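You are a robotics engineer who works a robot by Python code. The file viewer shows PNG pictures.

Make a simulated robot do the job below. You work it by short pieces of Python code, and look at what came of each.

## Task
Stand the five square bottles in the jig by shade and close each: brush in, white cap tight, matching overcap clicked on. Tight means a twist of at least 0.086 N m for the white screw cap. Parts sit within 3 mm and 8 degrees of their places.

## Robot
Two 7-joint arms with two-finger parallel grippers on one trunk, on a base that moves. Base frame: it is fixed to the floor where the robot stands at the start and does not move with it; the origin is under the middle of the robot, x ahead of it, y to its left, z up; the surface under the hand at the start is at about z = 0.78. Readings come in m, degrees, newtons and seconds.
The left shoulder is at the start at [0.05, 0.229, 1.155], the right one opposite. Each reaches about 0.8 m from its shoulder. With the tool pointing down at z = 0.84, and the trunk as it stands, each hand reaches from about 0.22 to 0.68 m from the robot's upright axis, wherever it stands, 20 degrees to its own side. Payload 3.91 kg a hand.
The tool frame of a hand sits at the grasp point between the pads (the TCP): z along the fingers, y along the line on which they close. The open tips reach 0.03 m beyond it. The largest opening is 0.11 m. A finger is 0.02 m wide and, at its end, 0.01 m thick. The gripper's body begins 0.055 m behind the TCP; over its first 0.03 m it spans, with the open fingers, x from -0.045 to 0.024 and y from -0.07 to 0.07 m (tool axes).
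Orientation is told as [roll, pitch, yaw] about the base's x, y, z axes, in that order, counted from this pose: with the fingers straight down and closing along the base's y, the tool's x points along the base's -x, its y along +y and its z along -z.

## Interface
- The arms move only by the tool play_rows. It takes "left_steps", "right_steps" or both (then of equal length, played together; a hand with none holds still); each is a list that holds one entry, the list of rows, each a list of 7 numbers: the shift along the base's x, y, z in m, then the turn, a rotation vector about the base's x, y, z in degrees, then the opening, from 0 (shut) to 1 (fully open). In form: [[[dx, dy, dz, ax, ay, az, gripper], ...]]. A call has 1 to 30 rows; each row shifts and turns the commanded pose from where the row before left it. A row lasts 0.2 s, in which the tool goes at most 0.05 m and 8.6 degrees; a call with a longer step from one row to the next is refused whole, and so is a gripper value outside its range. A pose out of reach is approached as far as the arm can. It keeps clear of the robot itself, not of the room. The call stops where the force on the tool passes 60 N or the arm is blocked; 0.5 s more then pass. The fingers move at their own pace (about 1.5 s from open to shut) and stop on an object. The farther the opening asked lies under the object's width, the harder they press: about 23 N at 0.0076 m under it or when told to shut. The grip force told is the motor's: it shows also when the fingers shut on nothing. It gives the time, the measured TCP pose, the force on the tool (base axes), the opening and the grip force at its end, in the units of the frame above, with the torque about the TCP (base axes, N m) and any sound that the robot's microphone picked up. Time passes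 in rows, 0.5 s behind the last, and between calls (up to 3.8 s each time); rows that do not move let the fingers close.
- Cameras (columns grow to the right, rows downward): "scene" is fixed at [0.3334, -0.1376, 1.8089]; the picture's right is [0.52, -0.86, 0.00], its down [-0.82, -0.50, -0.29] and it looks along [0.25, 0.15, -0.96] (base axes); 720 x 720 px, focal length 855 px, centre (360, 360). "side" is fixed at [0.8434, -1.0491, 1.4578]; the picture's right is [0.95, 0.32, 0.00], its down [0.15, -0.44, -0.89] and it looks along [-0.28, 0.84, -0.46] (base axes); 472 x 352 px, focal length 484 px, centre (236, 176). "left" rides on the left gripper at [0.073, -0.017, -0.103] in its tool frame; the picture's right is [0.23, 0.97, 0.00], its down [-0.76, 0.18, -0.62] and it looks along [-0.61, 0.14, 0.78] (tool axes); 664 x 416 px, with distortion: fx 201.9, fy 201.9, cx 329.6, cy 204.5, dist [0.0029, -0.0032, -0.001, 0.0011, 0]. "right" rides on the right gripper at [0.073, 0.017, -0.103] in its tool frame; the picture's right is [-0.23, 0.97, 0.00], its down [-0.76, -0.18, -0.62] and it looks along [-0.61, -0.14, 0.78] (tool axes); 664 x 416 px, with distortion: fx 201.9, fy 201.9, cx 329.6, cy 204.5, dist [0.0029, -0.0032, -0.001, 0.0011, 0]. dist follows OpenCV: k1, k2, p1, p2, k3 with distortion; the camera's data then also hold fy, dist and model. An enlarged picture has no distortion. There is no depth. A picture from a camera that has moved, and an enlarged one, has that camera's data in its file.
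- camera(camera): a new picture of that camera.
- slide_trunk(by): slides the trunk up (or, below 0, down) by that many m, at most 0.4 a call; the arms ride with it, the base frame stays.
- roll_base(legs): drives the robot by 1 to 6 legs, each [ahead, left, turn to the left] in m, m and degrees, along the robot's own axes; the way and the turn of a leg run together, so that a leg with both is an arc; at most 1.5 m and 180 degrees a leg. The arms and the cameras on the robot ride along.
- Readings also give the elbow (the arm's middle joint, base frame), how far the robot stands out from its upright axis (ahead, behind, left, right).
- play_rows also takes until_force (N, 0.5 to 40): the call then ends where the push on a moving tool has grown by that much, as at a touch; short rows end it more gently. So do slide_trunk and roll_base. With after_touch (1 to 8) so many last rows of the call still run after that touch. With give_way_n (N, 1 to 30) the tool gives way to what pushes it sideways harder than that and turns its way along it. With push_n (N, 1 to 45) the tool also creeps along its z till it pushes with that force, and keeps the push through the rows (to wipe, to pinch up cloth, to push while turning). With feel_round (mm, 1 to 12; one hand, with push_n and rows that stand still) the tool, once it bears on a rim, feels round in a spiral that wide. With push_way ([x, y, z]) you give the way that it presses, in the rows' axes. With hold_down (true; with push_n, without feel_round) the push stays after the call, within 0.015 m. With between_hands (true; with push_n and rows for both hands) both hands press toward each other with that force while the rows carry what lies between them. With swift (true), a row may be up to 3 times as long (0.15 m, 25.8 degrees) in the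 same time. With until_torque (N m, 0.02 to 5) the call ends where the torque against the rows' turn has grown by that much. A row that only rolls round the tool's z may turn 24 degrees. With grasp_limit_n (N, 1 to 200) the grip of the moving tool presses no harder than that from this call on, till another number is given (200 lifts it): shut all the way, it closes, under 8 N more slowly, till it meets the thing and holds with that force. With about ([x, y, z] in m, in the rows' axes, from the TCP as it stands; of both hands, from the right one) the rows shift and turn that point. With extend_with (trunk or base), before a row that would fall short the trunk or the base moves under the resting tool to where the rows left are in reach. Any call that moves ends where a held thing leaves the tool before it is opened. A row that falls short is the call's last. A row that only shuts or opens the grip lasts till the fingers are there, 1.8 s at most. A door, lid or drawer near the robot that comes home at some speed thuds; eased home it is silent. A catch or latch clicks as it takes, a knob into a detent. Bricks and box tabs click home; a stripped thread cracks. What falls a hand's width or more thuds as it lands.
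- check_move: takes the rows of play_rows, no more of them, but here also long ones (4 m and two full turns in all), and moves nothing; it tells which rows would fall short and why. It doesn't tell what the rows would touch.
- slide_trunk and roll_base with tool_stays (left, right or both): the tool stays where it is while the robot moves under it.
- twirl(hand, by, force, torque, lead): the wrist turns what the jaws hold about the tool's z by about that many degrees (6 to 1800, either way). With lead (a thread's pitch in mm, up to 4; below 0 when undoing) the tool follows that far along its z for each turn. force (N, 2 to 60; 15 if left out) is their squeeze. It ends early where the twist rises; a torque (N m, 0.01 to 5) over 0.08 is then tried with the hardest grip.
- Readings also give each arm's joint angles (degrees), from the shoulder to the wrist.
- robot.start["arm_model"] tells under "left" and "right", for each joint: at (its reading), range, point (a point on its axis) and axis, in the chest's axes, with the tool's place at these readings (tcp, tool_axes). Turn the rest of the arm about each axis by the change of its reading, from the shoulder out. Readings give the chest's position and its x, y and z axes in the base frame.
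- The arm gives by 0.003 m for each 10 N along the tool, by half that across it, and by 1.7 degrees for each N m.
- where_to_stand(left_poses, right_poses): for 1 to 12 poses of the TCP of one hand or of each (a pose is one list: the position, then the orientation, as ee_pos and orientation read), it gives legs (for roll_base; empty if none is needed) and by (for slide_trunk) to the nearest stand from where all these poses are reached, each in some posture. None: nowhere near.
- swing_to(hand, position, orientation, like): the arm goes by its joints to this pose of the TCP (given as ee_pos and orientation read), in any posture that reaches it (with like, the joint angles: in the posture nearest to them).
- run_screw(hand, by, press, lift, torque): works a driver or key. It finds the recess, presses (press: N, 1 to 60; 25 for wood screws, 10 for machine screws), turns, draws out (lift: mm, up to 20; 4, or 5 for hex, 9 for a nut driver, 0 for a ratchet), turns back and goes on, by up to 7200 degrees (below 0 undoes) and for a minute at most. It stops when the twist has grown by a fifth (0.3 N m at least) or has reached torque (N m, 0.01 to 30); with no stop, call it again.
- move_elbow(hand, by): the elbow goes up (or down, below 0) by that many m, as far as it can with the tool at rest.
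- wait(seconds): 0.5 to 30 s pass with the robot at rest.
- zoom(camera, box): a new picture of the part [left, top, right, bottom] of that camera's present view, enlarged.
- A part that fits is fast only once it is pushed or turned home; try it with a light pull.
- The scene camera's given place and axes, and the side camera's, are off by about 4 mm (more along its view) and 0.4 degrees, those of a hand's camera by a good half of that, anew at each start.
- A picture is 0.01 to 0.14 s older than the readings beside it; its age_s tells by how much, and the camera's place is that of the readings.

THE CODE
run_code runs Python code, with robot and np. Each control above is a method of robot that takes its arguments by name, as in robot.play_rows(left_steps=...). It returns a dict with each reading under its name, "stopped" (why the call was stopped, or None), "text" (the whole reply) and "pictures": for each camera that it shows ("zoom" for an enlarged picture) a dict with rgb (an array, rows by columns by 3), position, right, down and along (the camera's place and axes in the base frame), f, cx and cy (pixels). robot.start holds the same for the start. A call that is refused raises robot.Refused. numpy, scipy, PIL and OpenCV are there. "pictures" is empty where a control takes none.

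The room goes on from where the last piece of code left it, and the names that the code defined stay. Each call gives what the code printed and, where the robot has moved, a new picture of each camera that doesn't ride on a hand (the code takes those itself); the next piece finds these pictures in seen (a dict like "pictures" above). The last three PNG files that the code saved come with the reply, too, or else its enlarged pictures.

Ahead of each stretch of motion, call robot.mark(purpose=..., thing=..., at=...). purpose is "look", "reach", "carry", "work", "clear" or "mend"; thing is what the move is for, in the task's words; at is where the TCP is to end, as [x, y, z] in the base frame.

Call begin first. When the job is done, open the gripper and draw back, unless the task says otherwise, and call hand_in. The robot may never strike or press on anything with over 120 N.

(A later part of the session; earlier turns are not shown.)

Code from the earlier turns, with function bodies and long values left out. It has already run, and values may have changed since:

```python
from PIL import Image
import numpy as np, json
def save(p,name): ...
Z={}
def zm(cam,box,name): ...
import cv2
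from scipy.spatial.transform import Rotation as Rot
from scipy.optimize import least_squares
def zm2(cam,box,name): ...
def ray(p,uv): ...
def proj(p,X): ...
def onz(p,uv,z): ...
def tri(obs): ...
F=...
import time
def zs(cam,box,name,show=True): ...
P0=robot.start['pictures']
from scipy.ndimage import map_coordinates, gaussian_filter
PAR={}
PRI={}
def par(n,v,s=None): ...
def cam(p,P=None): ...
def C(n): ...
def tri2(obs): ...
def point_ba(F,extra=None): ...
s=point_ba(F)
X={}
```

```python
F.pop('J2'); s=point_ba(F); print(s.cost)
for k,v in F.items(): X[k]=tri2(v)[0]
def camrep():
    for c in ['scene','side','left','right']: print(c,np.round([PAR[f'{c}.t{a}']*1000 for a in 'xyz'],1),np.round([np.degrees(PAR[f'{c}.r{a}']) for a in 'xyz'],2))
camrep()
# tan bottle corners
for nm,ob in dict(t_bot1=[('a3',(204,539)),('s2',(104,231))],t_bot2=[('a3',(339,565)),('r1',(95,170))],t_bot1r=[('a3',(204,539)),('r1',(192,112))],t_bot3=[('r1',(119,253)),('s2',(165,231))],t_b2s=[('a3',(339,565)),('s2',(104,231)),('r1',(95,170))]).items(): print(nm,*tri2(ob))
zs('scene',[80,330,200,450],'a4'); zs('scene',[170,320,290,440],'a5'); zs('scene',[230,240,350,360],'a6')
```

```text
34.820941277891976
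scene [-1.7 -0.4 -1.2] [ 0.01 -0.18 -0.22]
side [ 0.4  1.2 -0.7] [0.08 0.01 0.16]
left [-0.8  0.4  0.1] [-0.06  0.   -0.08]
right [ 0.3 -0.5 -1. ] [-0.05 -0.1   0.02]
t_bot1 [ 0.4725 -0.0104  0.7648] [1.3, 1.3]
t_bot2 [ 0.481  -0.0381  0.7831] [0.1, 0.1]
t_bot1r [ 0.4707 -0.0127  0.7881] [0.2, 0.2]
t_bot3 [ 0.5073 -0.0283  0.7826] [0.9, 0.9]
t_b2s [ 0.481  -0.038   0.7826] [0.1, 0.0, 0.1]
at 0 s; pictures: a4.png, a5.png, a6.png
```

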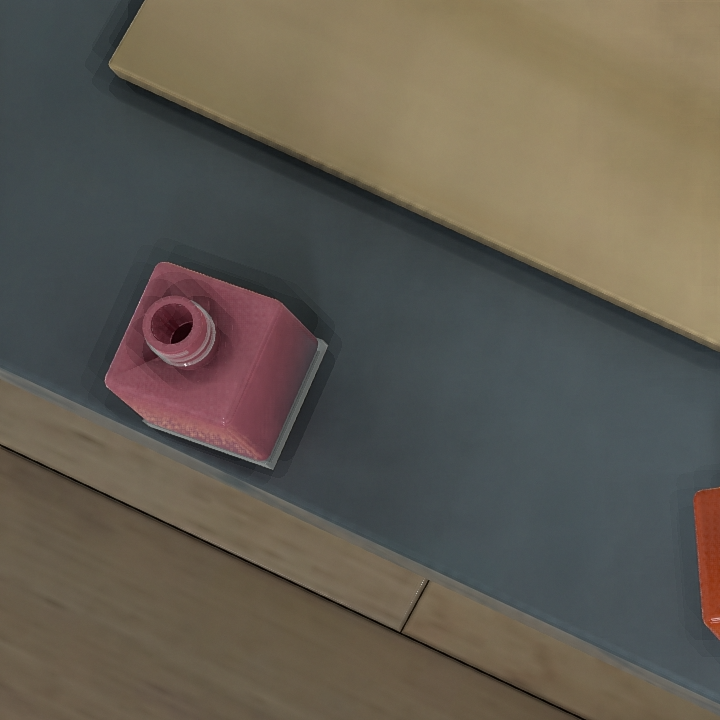

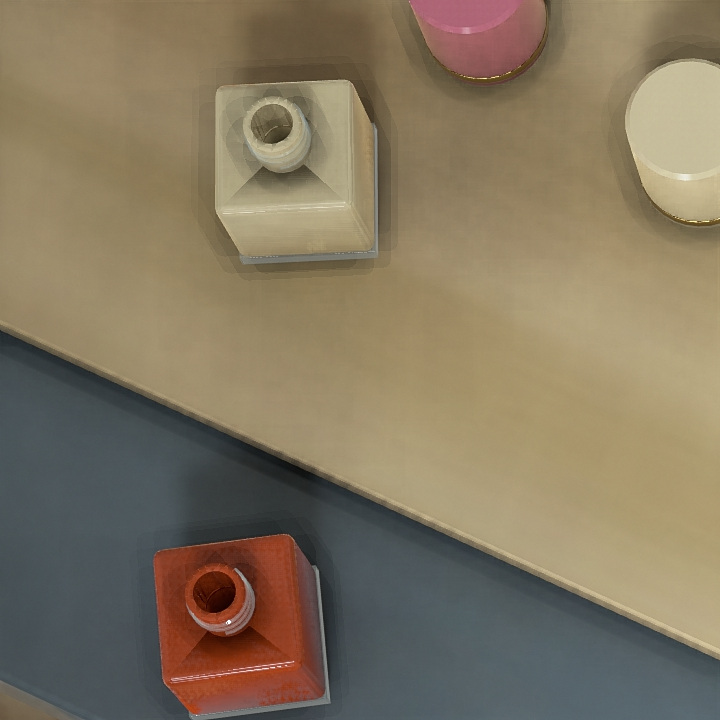

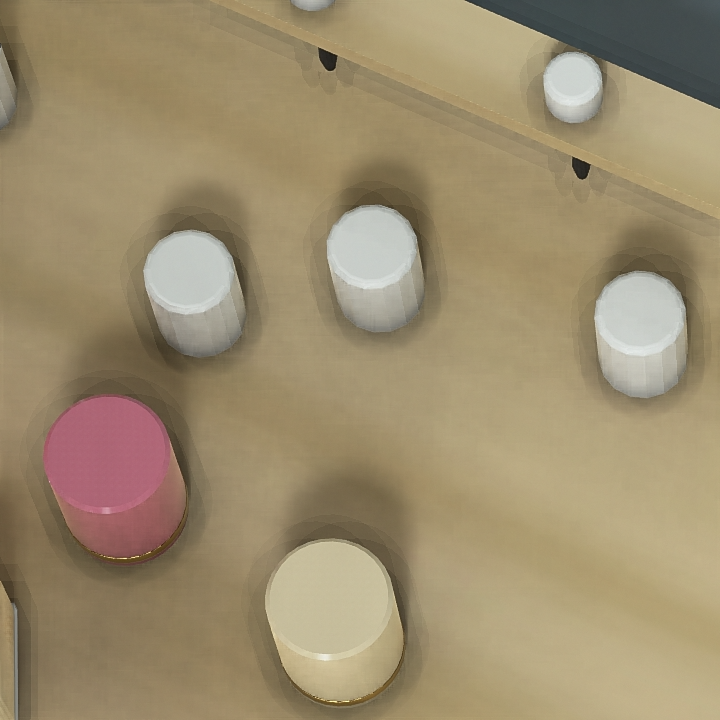

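```python
def Rz(deg): return Rot.from_euler('z',deg,degrees=True).as_matrix()
def seg(a,b,n=10,m=0.12):
    t=np.linspace(m,1-m,n)[:,None]; a=np.array(a);b=np.array(b); return a+(b-a)*t,np.tile((b-a)/np.linalg.norm(b-a),(n,1))
def basis(ax):
    ax=np.array(ax,float);ax/=np.linalg.norm(ax); u=np.cross(ax,[0,0,1.]) if abs(ax[2])<0.7 else np.cross([0,1.,0],ax); u/=np.linalg.norm(u); return u,np.cross(ax,u),ax
def arc(c,r,cp=None,part='all',ax=(0,0,1),n=24,span=80):
    u,v,w=basis(ax); c=np.array(c)
    if part=='all': t=np.linspace(0,2*np.pi,n,endpoint=False)
    else:
        d=cp-c; t0=np.arctan2(d@v,d@u)+(np.pi if part=='far' else 0); t=t0+np.radians(np.linspace(-span,span,n//2))
    return c+r*(np.outer(np.cos(t),u)+np.outer(np.sin(t),v)),np.outer(-np.sin(t),u)+np.outer(np.cos(t),v)
def sil(c0,c1,r,cp,n=6,m=0.15,sides=(1,-1)):
    c0=np.array(c0);c1=np.array(c1); w=(c1-c0)/np.linalg.norm(c1-c0); d=cp-c0; d=d-w*(d@w); D=np.linalg.norm(d); d/=D; e=np.cross(w,d); ca=r/D; out=[]
    for s in sides:
        o=r*(ca*d+s*np.sqrt(1-ca*ca)*e); out.append(seg(c0+o,c1+o,n,m))
    return cat(out)
def cat(L): return np.concatenate([l[0] for l in L]),np.concatenate([l[1] for l in L])
def smooth(p):
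    if 'sm' not in p: p['sm']=gaussian_filter(p['rgb'].astype(np.float32),(0.9,0.9,0))
    return p['sm']
def measure(n,fn,w=5,thr=3):
    p=Z[n]; c=C(n); Xs,T=fn(PAR,c['position']); q=np.atleast_2d(proj(c,Xs)); t=np.atleast_2d(proj(c,Xs+T*1e-4))-q; t/=np.linalg.norm(t,axis=1)[:,None]; nr=np.stack([-t[:,1],t[:,0]],1)
    im=smooth(p); s=np.arange(-w-1,w+1.01,0.25); H,W=im.shape[:2]
    pr=0
    for k in(-1.5,0,1.5):
        g=q[:,None,:]+nr[:,None,:]*s[None,:,None]+k*t[:,None,:]
        pr=pr+np.stack([map_coordinates(im[...,ch],[g[...,1]-PXO,g[...,0]-PXO],order=1,mode='nearest') for ch in range(3)],-1)/3
    gr=np.linalg.norm(pr[:,8:]-pr[:,:-8],axis=-1)/2; ss=s[4:-4]
    i=np.argmax(gr*(1-0.3*(ss/w)**2),1); ok=(gr[np.arange(len(i)),i]>thr)&(i>0)&(i<len(ss)-1)&(q[:,0]>w)&(q[:,0]<W-w)&(q[:,1]>w)&(q[:,1]<H-w)
    return q+nr*ss[i][:,None],nr,ok
PXO=0.5
def fit(E,free,ws=(6,4,3),thr=3,verbose=True,sig=1.0):
    free=list(free)
    for w in ws:
        M=[measure(n,fn,w,thr) for n,fn in E]
        def res(x):
            P=dict(PAR);P.update(zip(free,x)); cc={}; out=[]
            for (n,fn),(q,nr,ok) in zip(E,M):
                if n not in cc: cc[n]=cam(Z[n],P)
                Xs,_=fn(P,cc[n]['position']); r=((np.atleast_2d(proj(cc[n],Xs))-q)*nr).sum(1)[ok]/sig
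                out.append(np.sign(r)*np.sqrt(np.log1p(r*r)))
            out.append(np.array([(P[k]-PRI[k][0])/PRI[k][1] for k in free if k in PRI]))
            return np.concatenate(out)
        s=least_squares(res,[PAR[k] for k in free],x_scale='jac',max_nfev=25,diff_step=None); PAR.update(zip(free,s.x))
    if verbose: print('n',len(s.fun),'rms',round(float(np.sqrt(np.mean(s.fun**2))),2))
    return s
def draw(n,fns,name=None,crop=None,scale=2,col=(0,255,0)):
    c=C(n); im=Z[n]['rgb'].astype(np.uint8); x0=y0=0
    if crop: x0,y0,x1,y1=crop; im=im[y0:y1,x0:x1]
    im=cv2.resize(im,None,fx=scale,fy=scale,interpolation=cv2.INTER_CUBIC)
    for fn in fns:
        for u,v in np.atleast_2d(proj(c,fn(PAR,c['position'])[0])):
            if abs(u)<5000 and abs(v)<5000: cv2.circle(im,(int(((u-x0)*scale-.5)*16),int(((v-y0)*scale-.5)*16)),16,col,-1,cv2.LINE_AA,4)
    if name: Image.fromarray(im).save(name)
    return im
def show(ks,k=1000): print({a:round(PAR[a]*(1 if 'yaw' in a else k),2) for a in ks})
# models
par('zt',0.7825,.003); par('zb',0.790,.003)
par('ba',.028); par('bH',.0505); par('bh',.038); par('nro',.0062); par('nri',.0042)
par('wr',.0093); par('wh',.025); par('or',.0128); par('oh',.033); par('hr',.006); par('hz',.8428); par('railz',.834)
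def cyl_fn(nm,r,z0,z1,ch=0.0007,parts='tsb'):
    def fn(P,cp):
        x,y=P[nm+'.x'],P[nm+'.y']; a=z0(P); b=z1(P); L=[]
        if 't' in parts: L.append(arc((x,y,b),P[r]-ch,cp,'far',span=60))
        if 's' in parts: L.append(sil((x,y,a),(x,y,b),P[r],cp))
        if 'b' in parts: L.append(arc((x,y,a),P[r],cp,'near',span=60))
        return cat(L)
    return fn
WC={f'w{i}':cyl_fn(f'w{i}','wr',lambda P:P['zb'],lambda P:P['zb']+P['wh']) for i in range(1,6)}
OC={k:cyl_fn(k,'or',lambda P:P['zb'],lambda P:P['zb']+P['oh'],parts='ts') for k in['oc_cream','oc_rose','oc_terra','oc_tan']}
BR={f'b{i}':cyl_fn(f'b{i}','hr',lambda P:P['railz'],lambda P:P['hz']) for i in range(1,6)}
for k in list(WC)+list(OC)+list(BR): par(k+'.x',X[k][0]); par(k+'.y',X[k][1])
def bottle_fn(nm,zk,parts='nb'):
    def fn(P,cp):
        c=np.array([P[nm+'.x'],P[nm+'.y'],P[zk]]); R=Rz(P[nm+'.yaw']); a=P['ba']/2; L=[]
        top=c+[0,0,P['bH']]
        if 'n' in parts: L+=[arc(top,P['nri']),arc(top,P['nro'],cp,'far')]
        cs=[c+R@[a*i,a*j,0] for i,j in[(1,1),(-1,1),(-1,-1),(1,-1)]]
        for i in range(4):
            A,B=cs[i],cs[(i+1)%4]; nrm=(A+B)/2-c
            if 'b' in parts:
                if nrm@(Z0pos(cp)-A)>0: L.append(seg(A,B))
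                else: L.append(seg(A+[0,0,P['bh']],B+[0,0,P['bh']]))
        return cat(L)
    return fn
def Z0pos(cp): return cp
for k,pic,c1,c2,zk in [('tan','a3',(204,539),(339,565),'zt'),('rose','a4',(143,424),(273,468),'zt'),('cream','a5',(241,264),(377,258),'zb'),('terra','a5',(191,719),(330,703),'zt')]:
    A=onz(C(pic),c1,PAR[zk]);B=onz(C(pic),c2,PAR[zk]); d=B-A; yaw=np.degrees(np.arctan2(d[1],d[0]))+90
    cen=(A+B)/2+Rz(yaw)@[0.014,0,0]; print(k,np.linalg.norm(d),yaw,cen,X[k+'_mouth'])
    par(k+'.x',cen[0]);par(k+'.y',cen[1]);par(k+'.yaw',yaw)
BO={k:bottle_fn(k,'zb' if k=='cream' else 'zt') for k in['tan','rose','cream','terra']}
draw('a5',list(BO.values())+list(OC.values()),'o1.png',crop=(130,50,430,720),scale=1.5)
draw('a6',list(WC.values())+list(OC.values())+list(BR.values()),'o2.png',scale=1)
draw('s3',list(BO.values())+list(OC.values()),'o3.png',scale=2)
```

```text
tan 0.027791828208193307 20.50213870013127 [ 0.4892 -0.0201  0.7825] [ 0.4891 -0.0202  0.8317]
rose 0.02910676996848526 12.792537361585161 [0.402  0.2591 0.7825] [0.403  0.2574 0.8325]
cream 0.02818531785378573 34.105952421781325 [0.5113 0.1785 0.79  ] [0.5113 0.1776 0.8398]
terra 0.028334248108900586 38.18485054657993 [0.4277 0.1362 0.7825] [0.4278 0.1359 0.8304]
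at 0 s; pictures: o1.png, o2.png, o3.png
```

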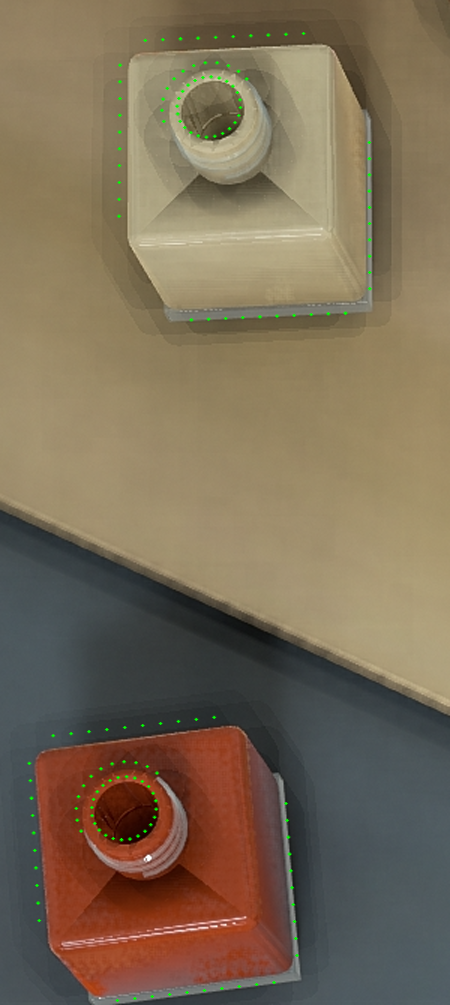

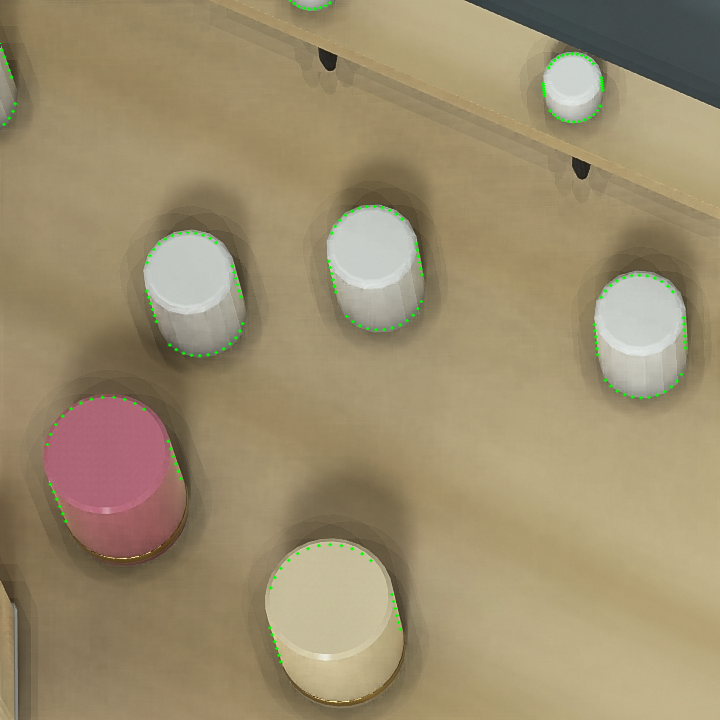

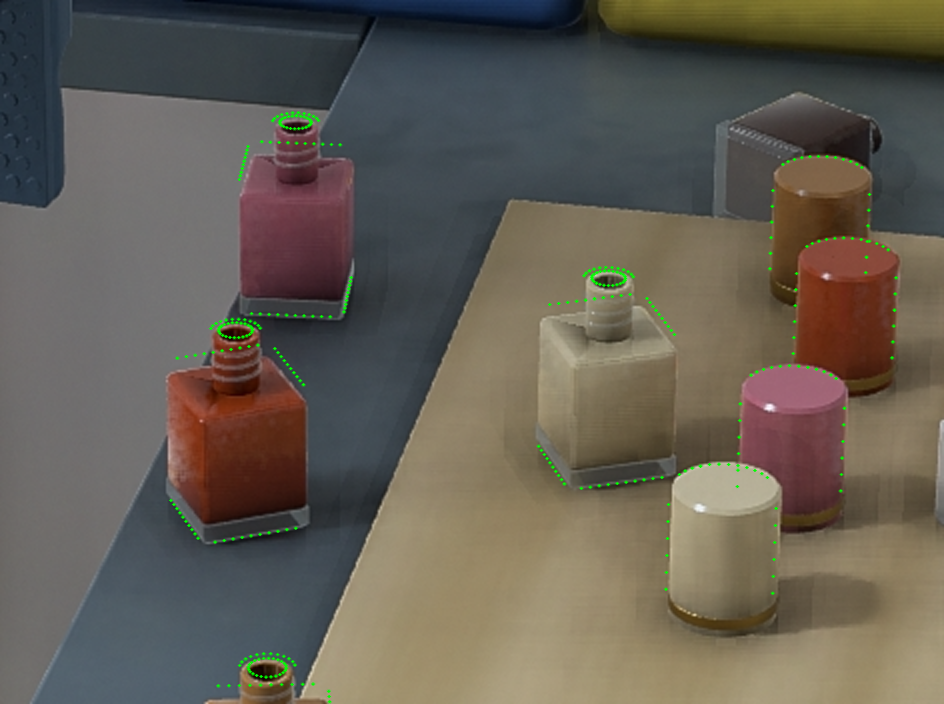

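```python
LAST={}
SZ={'scene':(720,720),'side':(472,352),'left':(664,416),'right':(664,416)}
def full(c):
    p=robot.camera(camera=c)['pictures'][c]; p['cam']=c; LAST[c]=p; return p
def tile(c,Xw,name,mag=6,pose=None):
    p=LAST[c]; W,H=SZ[c]; cc=cam(p); 
    if (np.array(Xw)-cc['position'])@cc['along']<0.02: return None
    u,v=proj(cc,np.array(Xw))
    if not(5<u<W-5 and 5<v<H-5): return None
    w,h=W/mag,H/mag; l=int(np.clip(u-w/2,0,W-w)); t=int(np.clip(v-h/2,0,H-h))
    q=zm2(c,[l,t,min(W,int(l+w+.5)),min(H,int(t+h+.5))],name); q['pose']=pose; return name
for c in SZ: full(c)
par('jx',0.6225);par('jy',-0.19);par('jyaw',3.4);par('jz',0.804);par('jp',0.052);par('jk',0.029);par('lx0',0.0195);par('lx1',0.0415);par('lw',0.046)
par('jx',0.6195);par('jy',-0.1895)
ORDER=['rose','terra','cocoa','tan','cream']
def pocket(i,P=None):
    P=P or PAR
    if isinstance(i,str): i=ORDER.index(i)
    return np.array([P['jx'],P['jy'],P['jz']])+Rz(P['jyaw'])@[0,(2-i)*P['jp'],0]
def rect(c,R,x0,x1,y0,y1,n=8):
    cs=[c+R@[x,y,0] for x,y in[(x0,y0),(x1,y0),(x1,y1),(x0,y1)]]; return cat([seg(cs[i],cs[(i+1)%4],n) for i in range(4)])
def label_fn(i): return lambda P,cp: rect(pocket(i,P),Rz(P['jyaw']),P['lx0'],P['lx1'],-P['lw']/2,P['lw']/2)
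def pk_fn(i): return lambda P,cp: rect(pocket(i,P),Rz(P['jyaw']),-P['jk']/2,P['jk']/2,-P['jk']/2,P['jk']/2)
LB=[label_fn(i) for i in range(5)]; PK=[pk_fn(i) for i in range(5)]
PAR['bh']=0.0345; PAR['bH']=0.0495; PAR['nro']=0.006
E0=[]
def objc(k):
    z={'w':.803,'o':.807,'b':.838}.get(k[0] if k[-1].isdigit() or k[:2]=='oc' else 'x',.81); return np.array([PAR[k+'.x'],PAR[k+'.y'],z])
vis={'scene':list(WC)+list(OC)+list(BR)+list(BO),'side':list(WC)+list(OC)+list(BR)+list(BO),'left':list(WC)+list(OC)+['b1','b2','b3','b5','tan','cream'],'right':['w2','w3','w4','w5','b2','b3','b4','b5','tan','cream','oc_cream','oc_rose']}
ALL={**WC,**OC,**BR,**BO}
for c,ks in vis.items():
    for k in ks:
        n=tile(c,objc(k),f'0{c}_{k}')
        if n: E0.append((n,ALL[k]))
for c,ids in dict(scene=[0,1,2],side=range(5),right=[1,2,3,4],left=[0,1,2,3]).items():
    for i in ids:
        n=tile(c,pocket(i)+[0.012,0,0],f'0{c}_j{i}')
        if n: E0+=[(n,LB[i]),(n,PK[i])]
JP=['jx','jy','jyaw','jz','jp','jk','lx0','lx1','lw']
EJ=[e for e in E0 if '_j' in e[0]]
fit(EJ,['jx','jy','jyaw'],ws=(10,6)); fit(EJ,JP,ws=(5,4)); show(JP)
draw('j1',LB+PK,'o1.png',scale=1); draw('r3',LB+PK,'o2.png',scale=1.5)
```

```text
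n 1021 rms 0.81
n 1022 rms 0.67
{'jx': np.float64(619.76), 'jy': np.float64(-189.92), 'jyaw': np.float64(3.16), 'jz': np.float64(803.82), 'jp': np.float64(52.2), 'jk': np.float64(29.03), 'lx0': np.float64(19.28), 'lx1': np.float64(41.26), 'lw': np.float64(46.09)}
at 0 s; pictures: o1.png, o2.png
```

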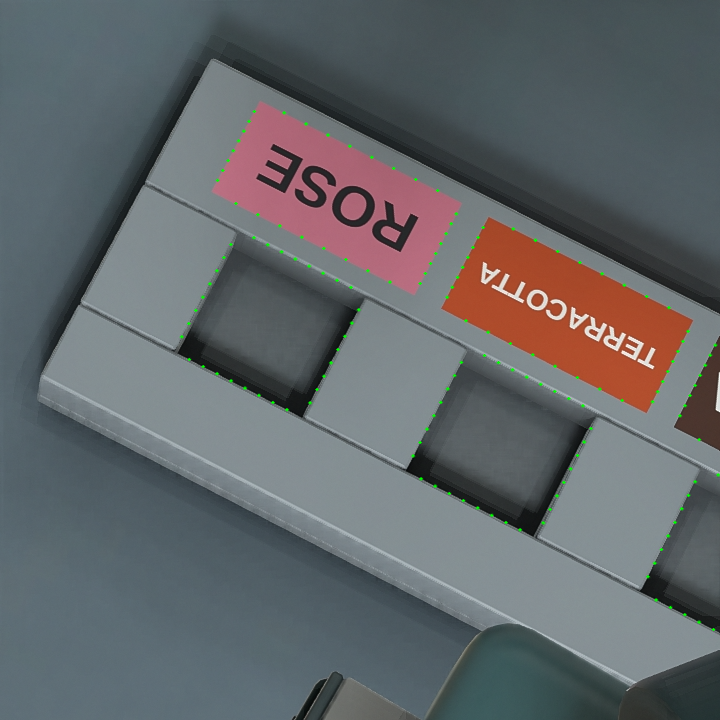

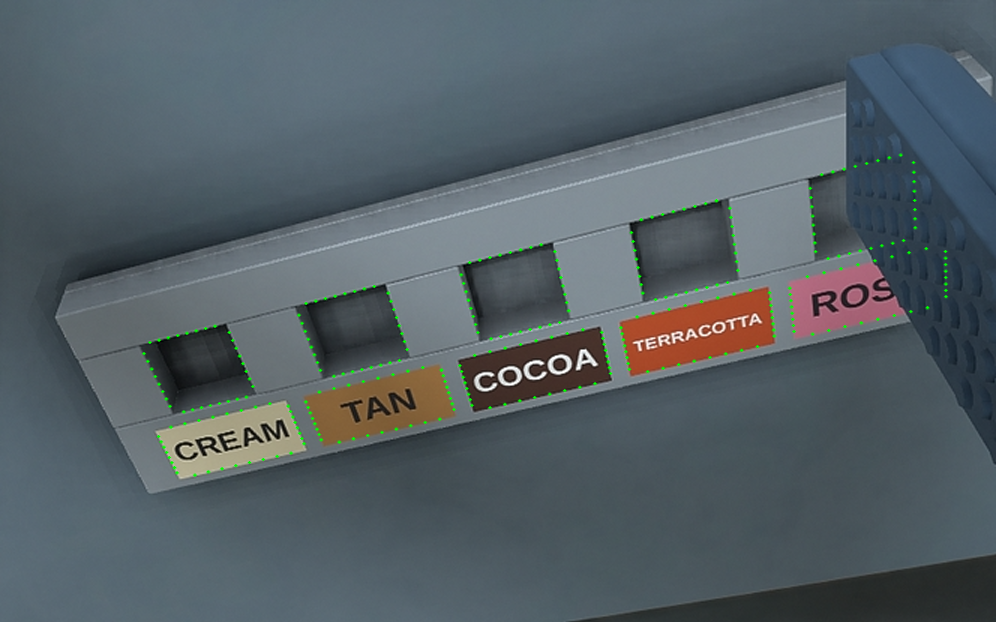

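```python
t0=time.time()
def campar(c): return [f'{c}.{a}' for a in['tx','ty','tz','rx','ry','rz']]
def show(ks,k=1000): print(', '.join(f"{a}={PAR[a]*(1 if 'yaw' in a else k):.2f}" for a in ks))
OP=[k+s for k in ALL for s in('.x','.y')]+[k+'.yaw' for k in BO]
DP=['zt','zb','ba','bH','bh','nro','nri','wr','wh','or','oh','hr','hz','railz']
def fit(E,free,ws=(6,4,3),thr=3,verbose=True,sig=1.0,iters=4):
    free=list(free); idx={k:i for i,k in enumerate(free)}
    class Rec(dict):
        def __getitem__(s,k): s.used.add(k); return dict.__getitem__(s,k)
    deps=[]
    for n,fn in E:
        R=Rec(PAR); R.used=set(); fn(R,cam(Z[n],R)['position']); deps.append([k for k in R.used if k in idx])
    for w in ws:
        M=[measure(n,fn,w,thr) for n,fn in E]
        for it in range(iters):
            H=np.zeros((len(free),)*2); g=np.zeros(len(free)); rs=[]
            for (n,fn),(q,nr,ok),dp in zip(E,M,deps):
                if not ok.any() or not dp: continue
                def r_(P):
                    c=cam(Z[n],P); Xs=fn(P,c['position'])[0]
                    if len(Xs)!=len(q): return None
                    return ((np.atleast_2d(proj(c,Xs))-q)*nr).sum(1)[ok]/sig
                r=r_(PAR)
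                if r is None: continue
                J=np.zeros((len(r),len(dp)))
                for j,k in enumerate(dp):
                    v=PAR[k]; h=1e-3 if 'yaw' in k else 1e-6; PAR[k]=v+h; r2=r_(PAR); PAR[k]=v
                    if r2 is not None: J[:,j]=(r2-r)/h
                wt=1/(1+r*r)/max(1,len(r)/12); ii=[idx[k] for k in dp]
                H[np.ix_(ii,ii)]+=J.T@(J*wt[:,None]); g[ii]+=J.T@(wt*r); rs.append(r)
            for k,i in idx.items():
                if k in PRI: H[i,i]+=1/PRI[k][1]**2; g[i]+=(PAR[k]-PRI[k][0])/PRI[k][1]**2
                else: H[i,i]+=1/(10. if 'yaw' in k else .02)**2
            dx=-np.linalg.solve(H,g)
            for k,i in idx.items(): PAR[k]+=float(dx[i])
    rs=np.concatenate(rs)
    if verbose: print('n',len(rs),'median|r|',round(float(np.median(abs(rs))),2))
    return dict(zip(free,np.sqrt(np.diag(np.linalg.inv(H)))))
fit(E0,OP+DP,ws=(6,4),iters=3)
sd=fit(E0,OP+DP+JP+sum([campar(c) for c in SZ],[]),ws=(4,3,3),iters=3)
show(DP);show(JP);show(OP);camrep(); print(time.time()-t0)
draw('a5',list(BO.values())+list(OC.values()),'o1.png',crop=(130,50,430,720),scale=1.5)
draw('s3',list(BO.values())+list(OC.values()),'o3.png',scale=2)
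```

```text
n 2560 median|r| 0.58
n 3582 median|r| 0.26
zt=782.75, zb=790.58, ba=27.65, bH=49.53, bh=34.50, nro=5.67, nri=4.14, wr=9.49, wh=25.21, or=13.02, oh=33.39, hr=5.99, hz=843.77, railz=834.09
jx=618.70, jy=-189.66, jyaw=3.18, jz=803.97, jp=52.10, jk=29.04, lx0=19.27, lx1=41.27, lw=46.05
w1.x=591.25, w1.y=297.17, w2.x=621.21, w2.y=247.21, w3.x=605.17, w3.y=177.77, w4.x=629.77, w4.y=148.42, w5.x=646.29, w5.y=92.88, oc_cream.x=558.30, oc_cream.y=111.73, oc_rose.x=560.92, oc_rose.y=167.53, oc_terra.x=556.18, oc_terra.y=243.65, oc_tan.x=537.52, oc_tan.y=290.90, b1.x=652.93, b1.y=304.41, b2.x=659.93, b2.y=244.71, b3.x=666.91, b3.y=185.07, b4.x=673.90, b4.y=125.41, b5.x=680.87, b5.y=65.72, tan.x=488.15, tan.y=-20.43, rose.x=401.26, rose.y=257.72, cream.x=510.34, cream.y=177.84, terra.x=426.58, terra.y=135.69, tan.yaw=20.29, rose.yaw=12.16, cream.yaw=34.27, terra.yaw=39.08
scene [-1.3  1.2 -0.7] [ 0.06 -0.22 -0.21]
side [ 1.1  1.  -0.9] [ 0.09 -0.07  0.11]
left [-0.7  1.6  1. ] [ 0.32 -0.04 -0.09]
right [-0.  -1.5 -1.2] [-0.06 -0.03  0.01]
11.037413358688354
at 0 s; pictures: o1.png, o3.png
```

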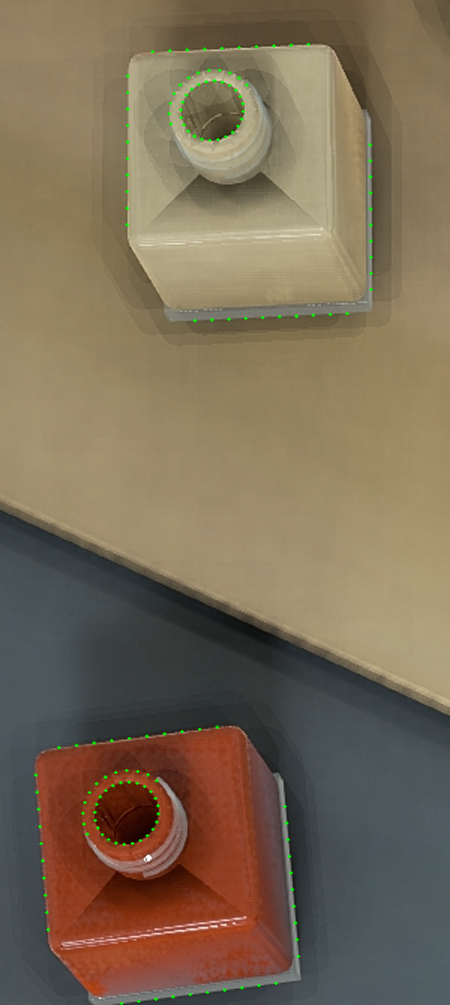

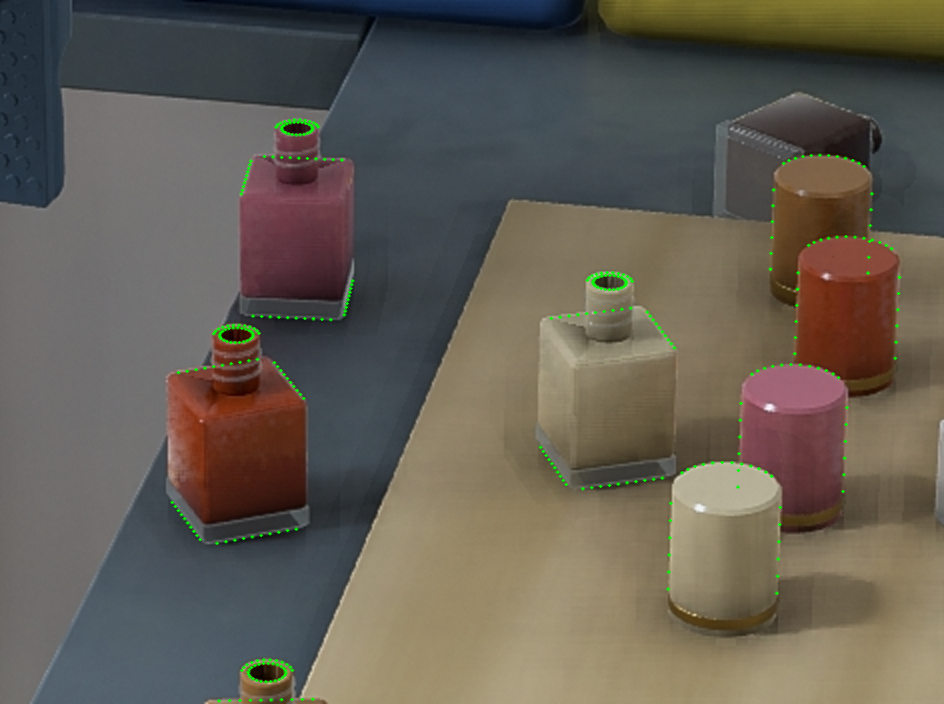

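```python
zt=PAR['zt']; a=0.0278
for uv in [(70,251),(186,186),(251,294),(131,360)]: print('top',onz(C('a1'),uv,zt+a))
for uv in [(181,425),(290,352)]: print('bot',onz(C('a1'),uv,zt))
def lying_fn(P,cp):
    c=np.array([P['cocoa.x'],P['cocoa.y'],P['zt']]); R=Rz(P['cocoa.yaw']); a=P['ba']/2; h=P['bh']; L=[]
    W=lambda x,y,z:c+R@[x,y,z]
    for sy in(1,-1):
        vis=(R@[0,sy,0])@(cp-W(0,sy*a,0))>0
        L.append(seg(W(0.005,sy*a,0 if vis else 2*a),W(h,sy*a,0 if vis else 2*a)))
    L.append(seg(W(0,-a,0),W(0,a,0)))
    L.append(sil(W(.040,0,a),W(P['bH'],0,a),P['nro'],cp,n=3))
    L.append(seg(W(h,-a,2*a),W(h,a,2*a)))
    return cat(L)
A=onz(C('a1'),(251,294),zt+a);B=onz(C('a1'),(131,360),zt+a); m=(A+B)/2; d=A-B; yaw=np.degrees(np.arctan2(d[1],d[0]))+90; print(m,yaw)
par('cocoa.x',m[0]);par('cocoa.y',m[1]);par('cocoa.yaw',yaw)
EC=[('a1',lying_fn),('l1',lying_fn)]
fit(EC,['cocoa.x','cocoa.y','cocoa.yaw'],ws=(8,5,3)); show(['cocoa.x','cocoa.y','cocoa.yaw'])
# lying overcap: origin at the open end's centre, axis yaw from open end to top
def loc_fn(P,cp):
    c=np.array([P['oc_cocoa.x'],P['oc_cocoa.y'],P['zt']+P['or']]); ax=Rz(P['oc_cocoa.yaw'])@[1,0,0]; t=c+ax*P['oh']
    L=[sil(c,t,P['or'],cp)]
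    L.append(arc(c,P['or'],cp,'near' if (cp-c)@ax>0 else 'far',ax=ax,span=60))
    L.append(arc(t-ax*0.0005,P['or']-.0003,cp,'far' if (cp-t)@ax>0 else 'near',ax=ax,span=60))
    return cat(L)
A=onz(C('a3'),(343,195),zt+.013);B=onz(C('a3'),(488,264),zt+.013); d=B-A; print(A,B,np.linalg.norm(d))
par('oc_cocoa.x',A[0]);par('oc_cocoa.y',A[1]);par('oc_cocoa.yaw',np.degrees(np.arctan2(d[1],d[0])))
EL=[(n,loc_fn) for n in['a3','l2','r1','s2']]
fit(EL,['oc_cocoa.x','oc_cocoa.y','oc_cocoa.yaw'],ws=(8,5,3)); show(['oc_cocoa.x','oc_cocoa.y','oc_cocoa.yaw'])
def mont(ims,name,cols=None):
    cols=cols or len(ims); h=max(i.shape[0] for i in ims); w=max(i.shape[1] for i in ims); rows=(len(ims)+cols-1)//cols
    o=np.zeros((h*rows,w*cols,3),np.uint8)
    for k,i in enumerate(ims): o[k//cols*h:k//cols*h+i.shape[0],k%cols*w:k%cols*w+i.shape[1]]=i
    Image.fromarray(o).save(name)
mont([draw('a1',[lying_fn],crop=(40,150,320,450),scale=1.5),draw('l1',[lying_fn],crop=(330,70,540,280),scale=2),draw('a3',[loc_fn],crop=(290,110,540,340),scale=1.7),draw('l2',[loc_fn],crop=(170,200,330,340),scale=2.6)],'o1.png',2)
par('jf',0.788)
floor_fn=lambda i:(lambda P,cp: rect(pocket(i,P)*[1,1,0]+[0,0,P['jf']],Rz(P['jyaw']),-P['jk']/2,P['jk']/2,-P['jk']/2,P['jk']/2))
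im=Z['j3']['rgb'].astype(float); Z['j3b']=dict(Z['j3']); Z['j3b']['rgb']=np.clip(im*2.2,0,255)
draw('j3b',[floor_fn(3),PK[4]],'o2.png',crop=(40,40,340,330),scale=3)
```

```text
top [0.5099 0.3718 0.8106]
top [0.5346 0.3598 0.8106]
top [0.5219 0.3336 0.8106]
top [0.4968 0.3462 0.8106]
bot [0.495  0.3417 0.7828]
bot [0.5207 0.3316 0.7828]
[0.5094 0.3399 0.8106] 63.2747407009568
n 72 median|r| 0.52
cocoa.x=508.79, cocoa.y=339.34, cocoa.yaw=63.40
[ 0.5432 -0.0002  0.7958] [ 0.5463 -0.0328  0.7958] 0.03270153272981481
n 130 median|r| 0.84
oc_cocoa.x=543.45, oc_cocoa.y=-0.03, oc_cocoa.yaw=-85.32
at 0 s; pictures: o1.png, o2.png
```

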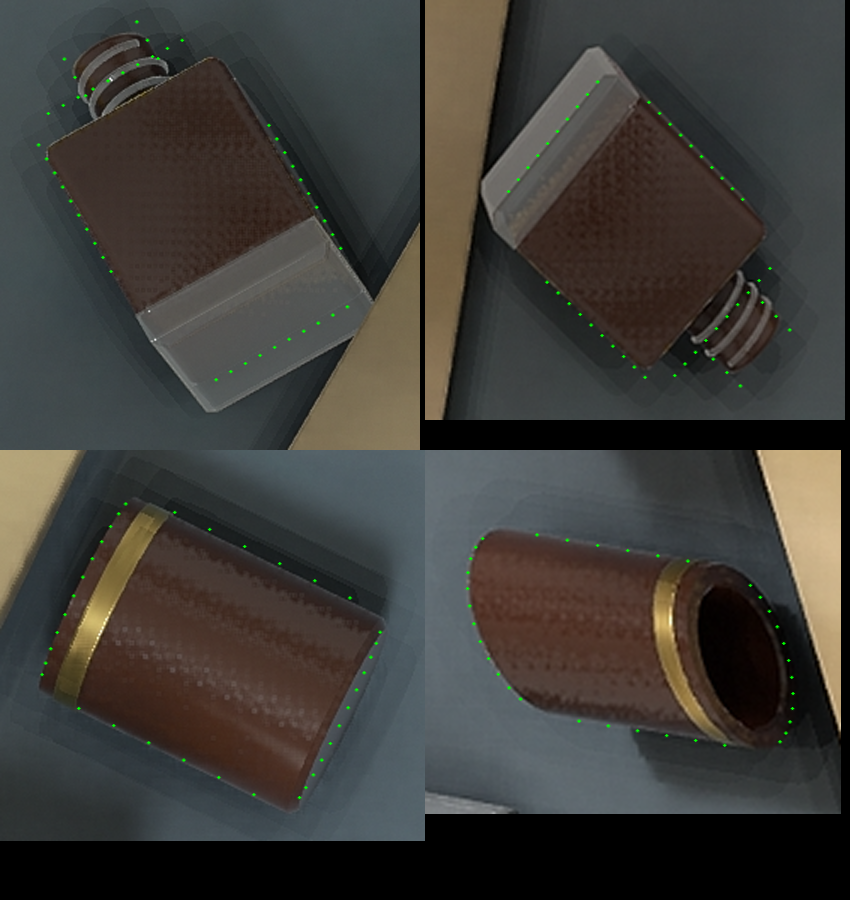

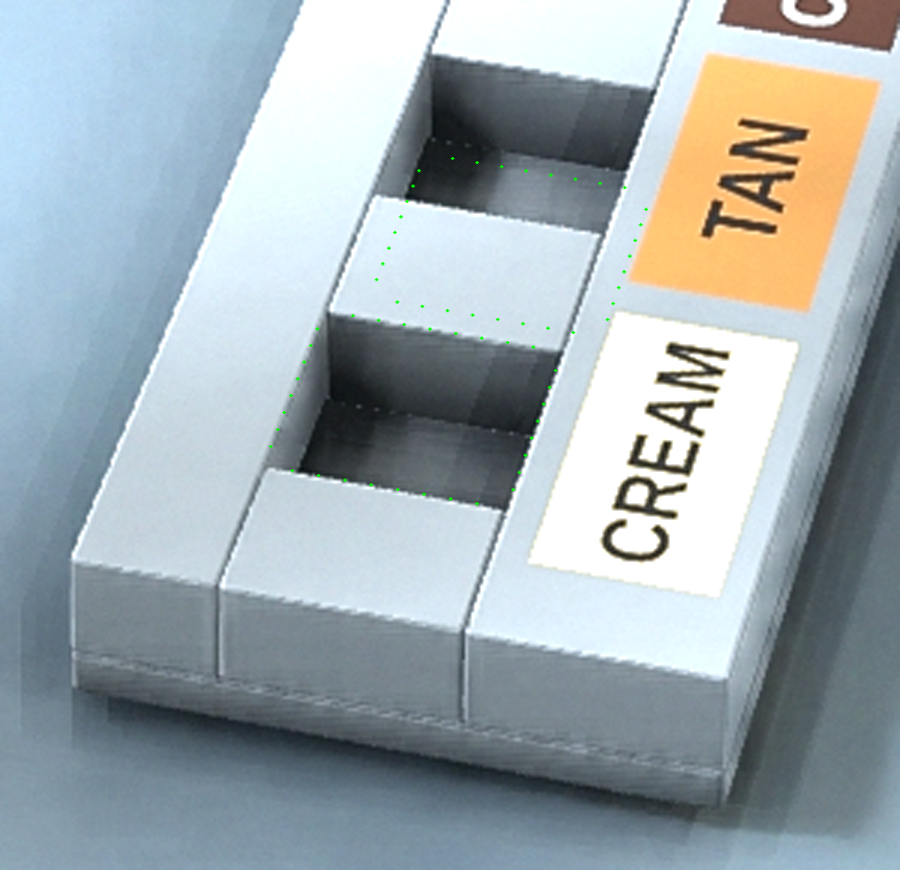

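```python
PAR['jf']=0.790
ax=Rz(PAR['cocoa.yaw'])@[1,0,0]; PAR['cocoa.x']-=0.004*ax[0]; PAR['cocoa.y']-=0.004*ax[1]
fit(EC,['cocoa.x','cocoa.y','cocoa.yaw'],ws=(5,3)); show(['cocoa.x','cocoa.y','cocoa.yaw'])
R0=np.diag([-1.,1,-1])
def Rdown(psi): return Rz(psi)@R0
def Rrpy(o): return Rot.from_euler('xyz',o,degrees=True).as_matrix()@R0
def rpy(R): return Rot.from_matrix(R@R0.T).as_euler('xyz',degrees=True)
def Rxz(x,z):
    z=np.array(z,float);z/=np.linalg.norm(z); x=np.array(x,float);x=x-z*(x@z);x/=np.linalg.norm(x); return np.stack([x,np.cross(z,x),z],1)
AM=robot.start['arm_model']['left']
def fk(q):
    R=np.eye(3);t=np.zeros(3);pts=[]
    for i in range(7):
        p=np.array(AM['point'][i]);a=np.array(AM['axis'][i]);a=a/np.linalg.norm(a); pts.append(R@p+t)
        Ri=cv2.Rodrigues(a*np.radians(q[i]-AM['at'][i]))[0]; t=R@(p-Ri@p)+t; R=R@Ri
    return R@AM['tcp']+t,R@np.array(AM['tool_axes']).T,pts
lo,hi=np.array(AM['range']).T
def ik(p,R,base,q0,zc=1.155):
    Rb=Rz(base[2]); pc=Rb.T@(np.array(p)-[base[0],base[1],zc]); Rc=Rb.T@R
    def res(q):
        a,b,_=fk(q); return np.r_[(a-pc)*1000,Rot.from_matrix(b@Rc.T).as_rotvec()*300,0.002*(q-q0),0.5*((q-(lo+hi)/2)/((hi-lo)/2))**3]
    s=least_squares(res,np.clip(q0,lo+1,hi-1),bounds=(lo,hi)); return s.x,np.linalg.norm(s.fun[:6]),Rb@fk(s.x)[2][3]+[base[0],base[1],zc]
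up=np.array([0,0,1.])
def tilt_pick(a,th): th=np.radians(th); return Rxz(a,-up*np.cos(th)-a*np.sin(th))
def tilt_place(h,th): th=np.radians(th); return Rxz(up,h*np.cos(th)-up*np.sin(th))
jx=Rz(PAR['jyaw'])@[1,0,0]; aco=Rz(PAR['cocoa.yaw'])@[1,0,0]; aoc=Rz(PAR['oc_cocoa.yaw'])@[1,0,0]
xy=lambda k,z:np.array([PAR[k+'.x'],PAR[k+'.y'],z])
poses=[('cream',xy('cream',.838),Rdown(124.3)),('pk4',pocket(4)+[0,0,.035],Rdown(93.2)),('pk4hi',pocket(4)+[0,0,.13],Rdown(93.2)),('rose',xy('rose',.831),Rdown(102.2)),('pk0',pocket(0)+[0,0,.035],Rdown(93.2)),
('cocoa',xy('cocoa',.816)+aco*.035,tilt_pick(aco,30)),('pk2t',pocket(2)+[0,0,.025]-jx*.018,tilt_place(jx,30)),('terra',xy('terra',.831),Rdown(129)),('tan',xy('tan',.831),Rdown(110)),
('b1',xy('b1',.866),Rdown(96)),('b1hi',xy('b1',.92),Rdown(96)),('b5',xy('b5',.92),Rdown(96)),('ococoa',xy('oc_cocoa',.816)+aoc*.025,tilt_pick(aoc,15)),('pk2o',pocket(2)+[0,0,.06]-jx*.018,tilt_place(jx,15))]
for base in [(0.03,-0.135,-30),(0.05,-0.15,-25)]:
    print(base); q=np.array(AM['at'],float); q[6]=-60
    for n,p,R in poses:
        q,e,el=ik(p,R,base,q); print(f'{n:7s}',np.round(q),round(e,2),np.round(el,2))
print(robot.where_to_stand(left_poses=[list(p)+list(rpy(R)) for n,p,R in poses if n not in('pk4hi','b1')])['text'])
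for c in ['scene','side']: Z['F'+c]=LAST[c]
print('knee',tri2([('Fscene',(160,640)),('Fside',(148,260))]))
for uv in [(85,215),(70,300),(160,295),(140,290)]: print(onz(C('Fside'),uv,0.0),onz(C('Fside'),uv,0.45))
for uv in [(150,75),(78,190),(8,297),(95,165)]: print('tray',onz(C('Fscene'),uv,0.81))
```

```text
n 88 median|r| 0.54
cocoa.x=506.77, cocoa.y=335.39, cocoa.yaw=63.34
(0.03, -0.135, -30)
cream   [ 46. 104. -80. 112. -93.  56. -16.] 0.0 [0.31 0.32 1.2 ]
pk4     [ 79.  19. -94.  53. -94.  78. -22.] 0.0 [ 0.48 -0.04  1.09]
pk4hi   [ 91.  22. -98.  60. -85.  84. -19.] 0.0 [ 0.49 -0.03  1.16]
rose    [ 32. 122. -92. 121. -90.  31. -49.] 0.0 [0.26 0.32 1.28]
pk0     [ 74.  57. -90.  90. -99.  76. -23.] 0.0 [0.47 0.17 1.1 ]
cocoa   [ 24.  89. -79.  41. -29.  84.  25.] 0.0 [0.35 0.3  1.13]
pk2t    [  79.   33. -121.  102. -164.   89.  128.] 0.0 [0.49 0.04 1.09]
terra   [  41.  108.  -83.  131. -108.   51.    9.] 0.0 [0.3  0.32 1.22]
tan     [  55.   76.  -78.  121. -109.   75.    7.] 0.0 [0.4  0.26 1.1 ]
b1      [ 47.  88. -66.  61. -82.  73. -82.] 0.0 [0.37 0.29 1.14]
b1hi    [ 42.  91. -53.  64. -84.  81. -81.] 0.0 [0.36 0.3  1.16]
b5      [ 77.  72. -81.  79. -93.  86. -47.] 0.0 [0.43 0.23 1.13]
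ococoa  [  72.   62.  -97.  103. -107.   85.  -11.] 0.0 [0.45 0.19 1.1 ]
pk2o    [  88.   24. -137.  103. -164.   99.  142.] 0.0 [ 0.49 -0.01  1.13]
(0.05, -0.15, -25)
cream   [ 46. 101. -78. 113. -95.  59. -16.] 0.0 [0.3  0.33 1.18]
pk4     [ 79.  15. -95.  56. -95.  78. -20.] 0.0 [ 0.49 -0.03  1.09]
pk4hi   [ 91.  18. -99.  61. -85.  83. -18.] 0.0 [ 0.5  -0.02  1.16]
rose    [ 36. 120. -90. 122. -93.  36. -49.] 0.0 [0.24 0.32 1.27]
pk0     [  75.   53.  -91.   91. -100.   77.  -23.] 0.0 [0.47 0.17 1.1 ]
cocoa   [ 33.  86. -78.  41. -39.  85.  28.] 0.0 [0.35 0.31 1.12]
pk2t    [  79.   29. -122.  103. -164.   90.  129.] 0.0 [0.5  0.04 1.09]
terra   [  42.  105.  -82.  131. -109.   54.    7.] 0.0 [0.28 0.33 1.2 ]
tan     [  58.   72.  -82.  122. -110.   76.    7.] 0.0 [0.4  0.26 1.1 ]
b1      [ 55.  84. -71.  63. -86.  75. -82.] 0.0 [0.36 0.3  1.13]
b1hi    [ 60.  87. -67.  65. -89.  83. -81.] 0.0 [0.35 0.3  1.14]
b5      [ 81.  68. -86.  80. -92.  85. -46.] 0.0 [0.43 0.23 1.14]
ococoa  [  75.   58. -100.  105. -107.   85.  -10.] 0.0 [0.46 0.19 1.1 ]
pk2o    [  88.   19. -137.  104. -164.  100.  143.] 0.0 [ 0.5  -0.01  1.13]
legs: [[0.225, -0.225, 0.0]]
by: 0.0
knee (array([0.1428, 0.1062, 0.4491]), [2.5, 2.5])
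[-0.7056  0.8771  0.    ] [-0.2269  0.282   0.45  ]
[-0.3633  0.2574  0.    ] [ 0.0097 -0.1463  0.45  ]
[-0.0042  0.4108  0.    ] [ 0.2579 -0.0402  0.45  ]
[-0.1043  0.4123  0.    ] [ 0.1888 -0.0392  0.45  ]
tray [0.7835 0.4773 0.81  ]
tray [0.5931 0.456  0.81  ]
tray [0.4282 0.441  0.81  ]
tray [0.634 0.459 0.81 ]
at 0 s; pictures: scene, side
```

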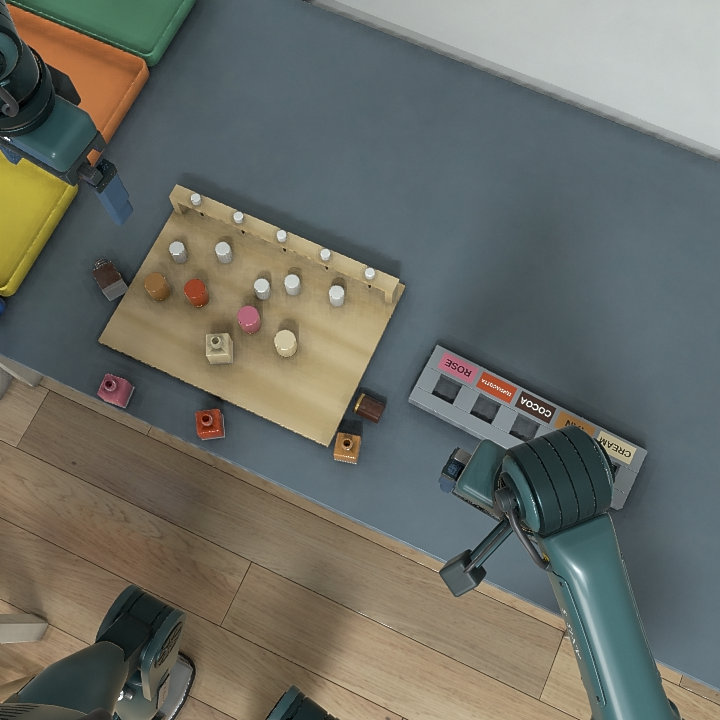

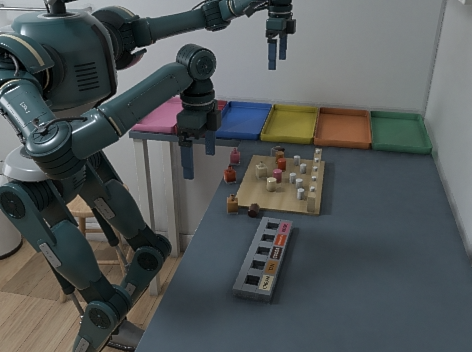

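```python
robot.mark(purpose='reach',thing='cream bottle (one stand that reaches all parts and the jig)',at=[0.63,-0.13,1.127])
r=robot.roll_base(legs=[[0.06,-0.116,-30]]); print(r['text'])
for c in SZ: full(c)
p=LAST['left']; print({a:v for a,v in p.items() if a!='rgb'})
mont([LAST['left']['rgb'],LAST['right']['rgb']],'o1.png',2)
```

```text
time: 2.2
left_ee_pos: [0.6249, -0.1335, 1.126]
left_orientation: [0.0, 0.0, -29.8]
left_wrist_force: [0.0, 0.9, -0.3]
left_moment: [0.0, -0.05, -0.04]
left_gripper_width: 0.11
left_gripper_force: 0.1
left_joint angles: [99.2, 44.3, -74.1, 77.4, -88.2, 113.1, -145.6]
left_elbow: [0.4896, 0.106, 1.2018]
right_ee_pos: [0.3429, -0.5442, 1.0283]
right_orientation: [0.0, -0.1, -29.8]
right_wrist_force: [0.5, -0.7, 0.7]
right_moment: [-0.02, 0.02, -0.05]
right_gripper_width: 0.1102
right_gripper_force: 0.0
right_joint angles: [74.8, 38.5, -56.8, 96.4, -100.1, 114.3, -127.7]
right_elbow: [0.0835, -0.6277, 1.0985]
trunk travel left (down, up): [-0.375, 0.128]
robot x, y, heading: [0.0276, -0.1274, -30.1]
stands out: [0.568, 0.295, 0.499, 0.483]
chest position: [0.0278, -0.1278, 1.1546]
chest axes: [[0.8674, -0.4977, 0.0], [0.4977, 0.8674, 0.0002], [-0.0001, -0.0001, 1.0]]
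{'position': array([ 0.552 , -0.1102,  1.2289]), 'right': array([ 0.2869,  0.958 , -0.0007]), 'down': array([ 0.7497, -0.224 ,  0.6227]), 'along': array([ 0.5964, -0.1791, -0.7825]), 'f': 201.9, 'cx': 329.6, 'cy': 204.5, 'fy': 201.9, 'dist': array([ 0.0029, -0.0032, -0.001 ,  0.0011,  0.    ]), 'model': 'radial', 'age_s': 0.041, 'cam': 'left'}
at 2 s; pictures: scene, side, o1.png
```

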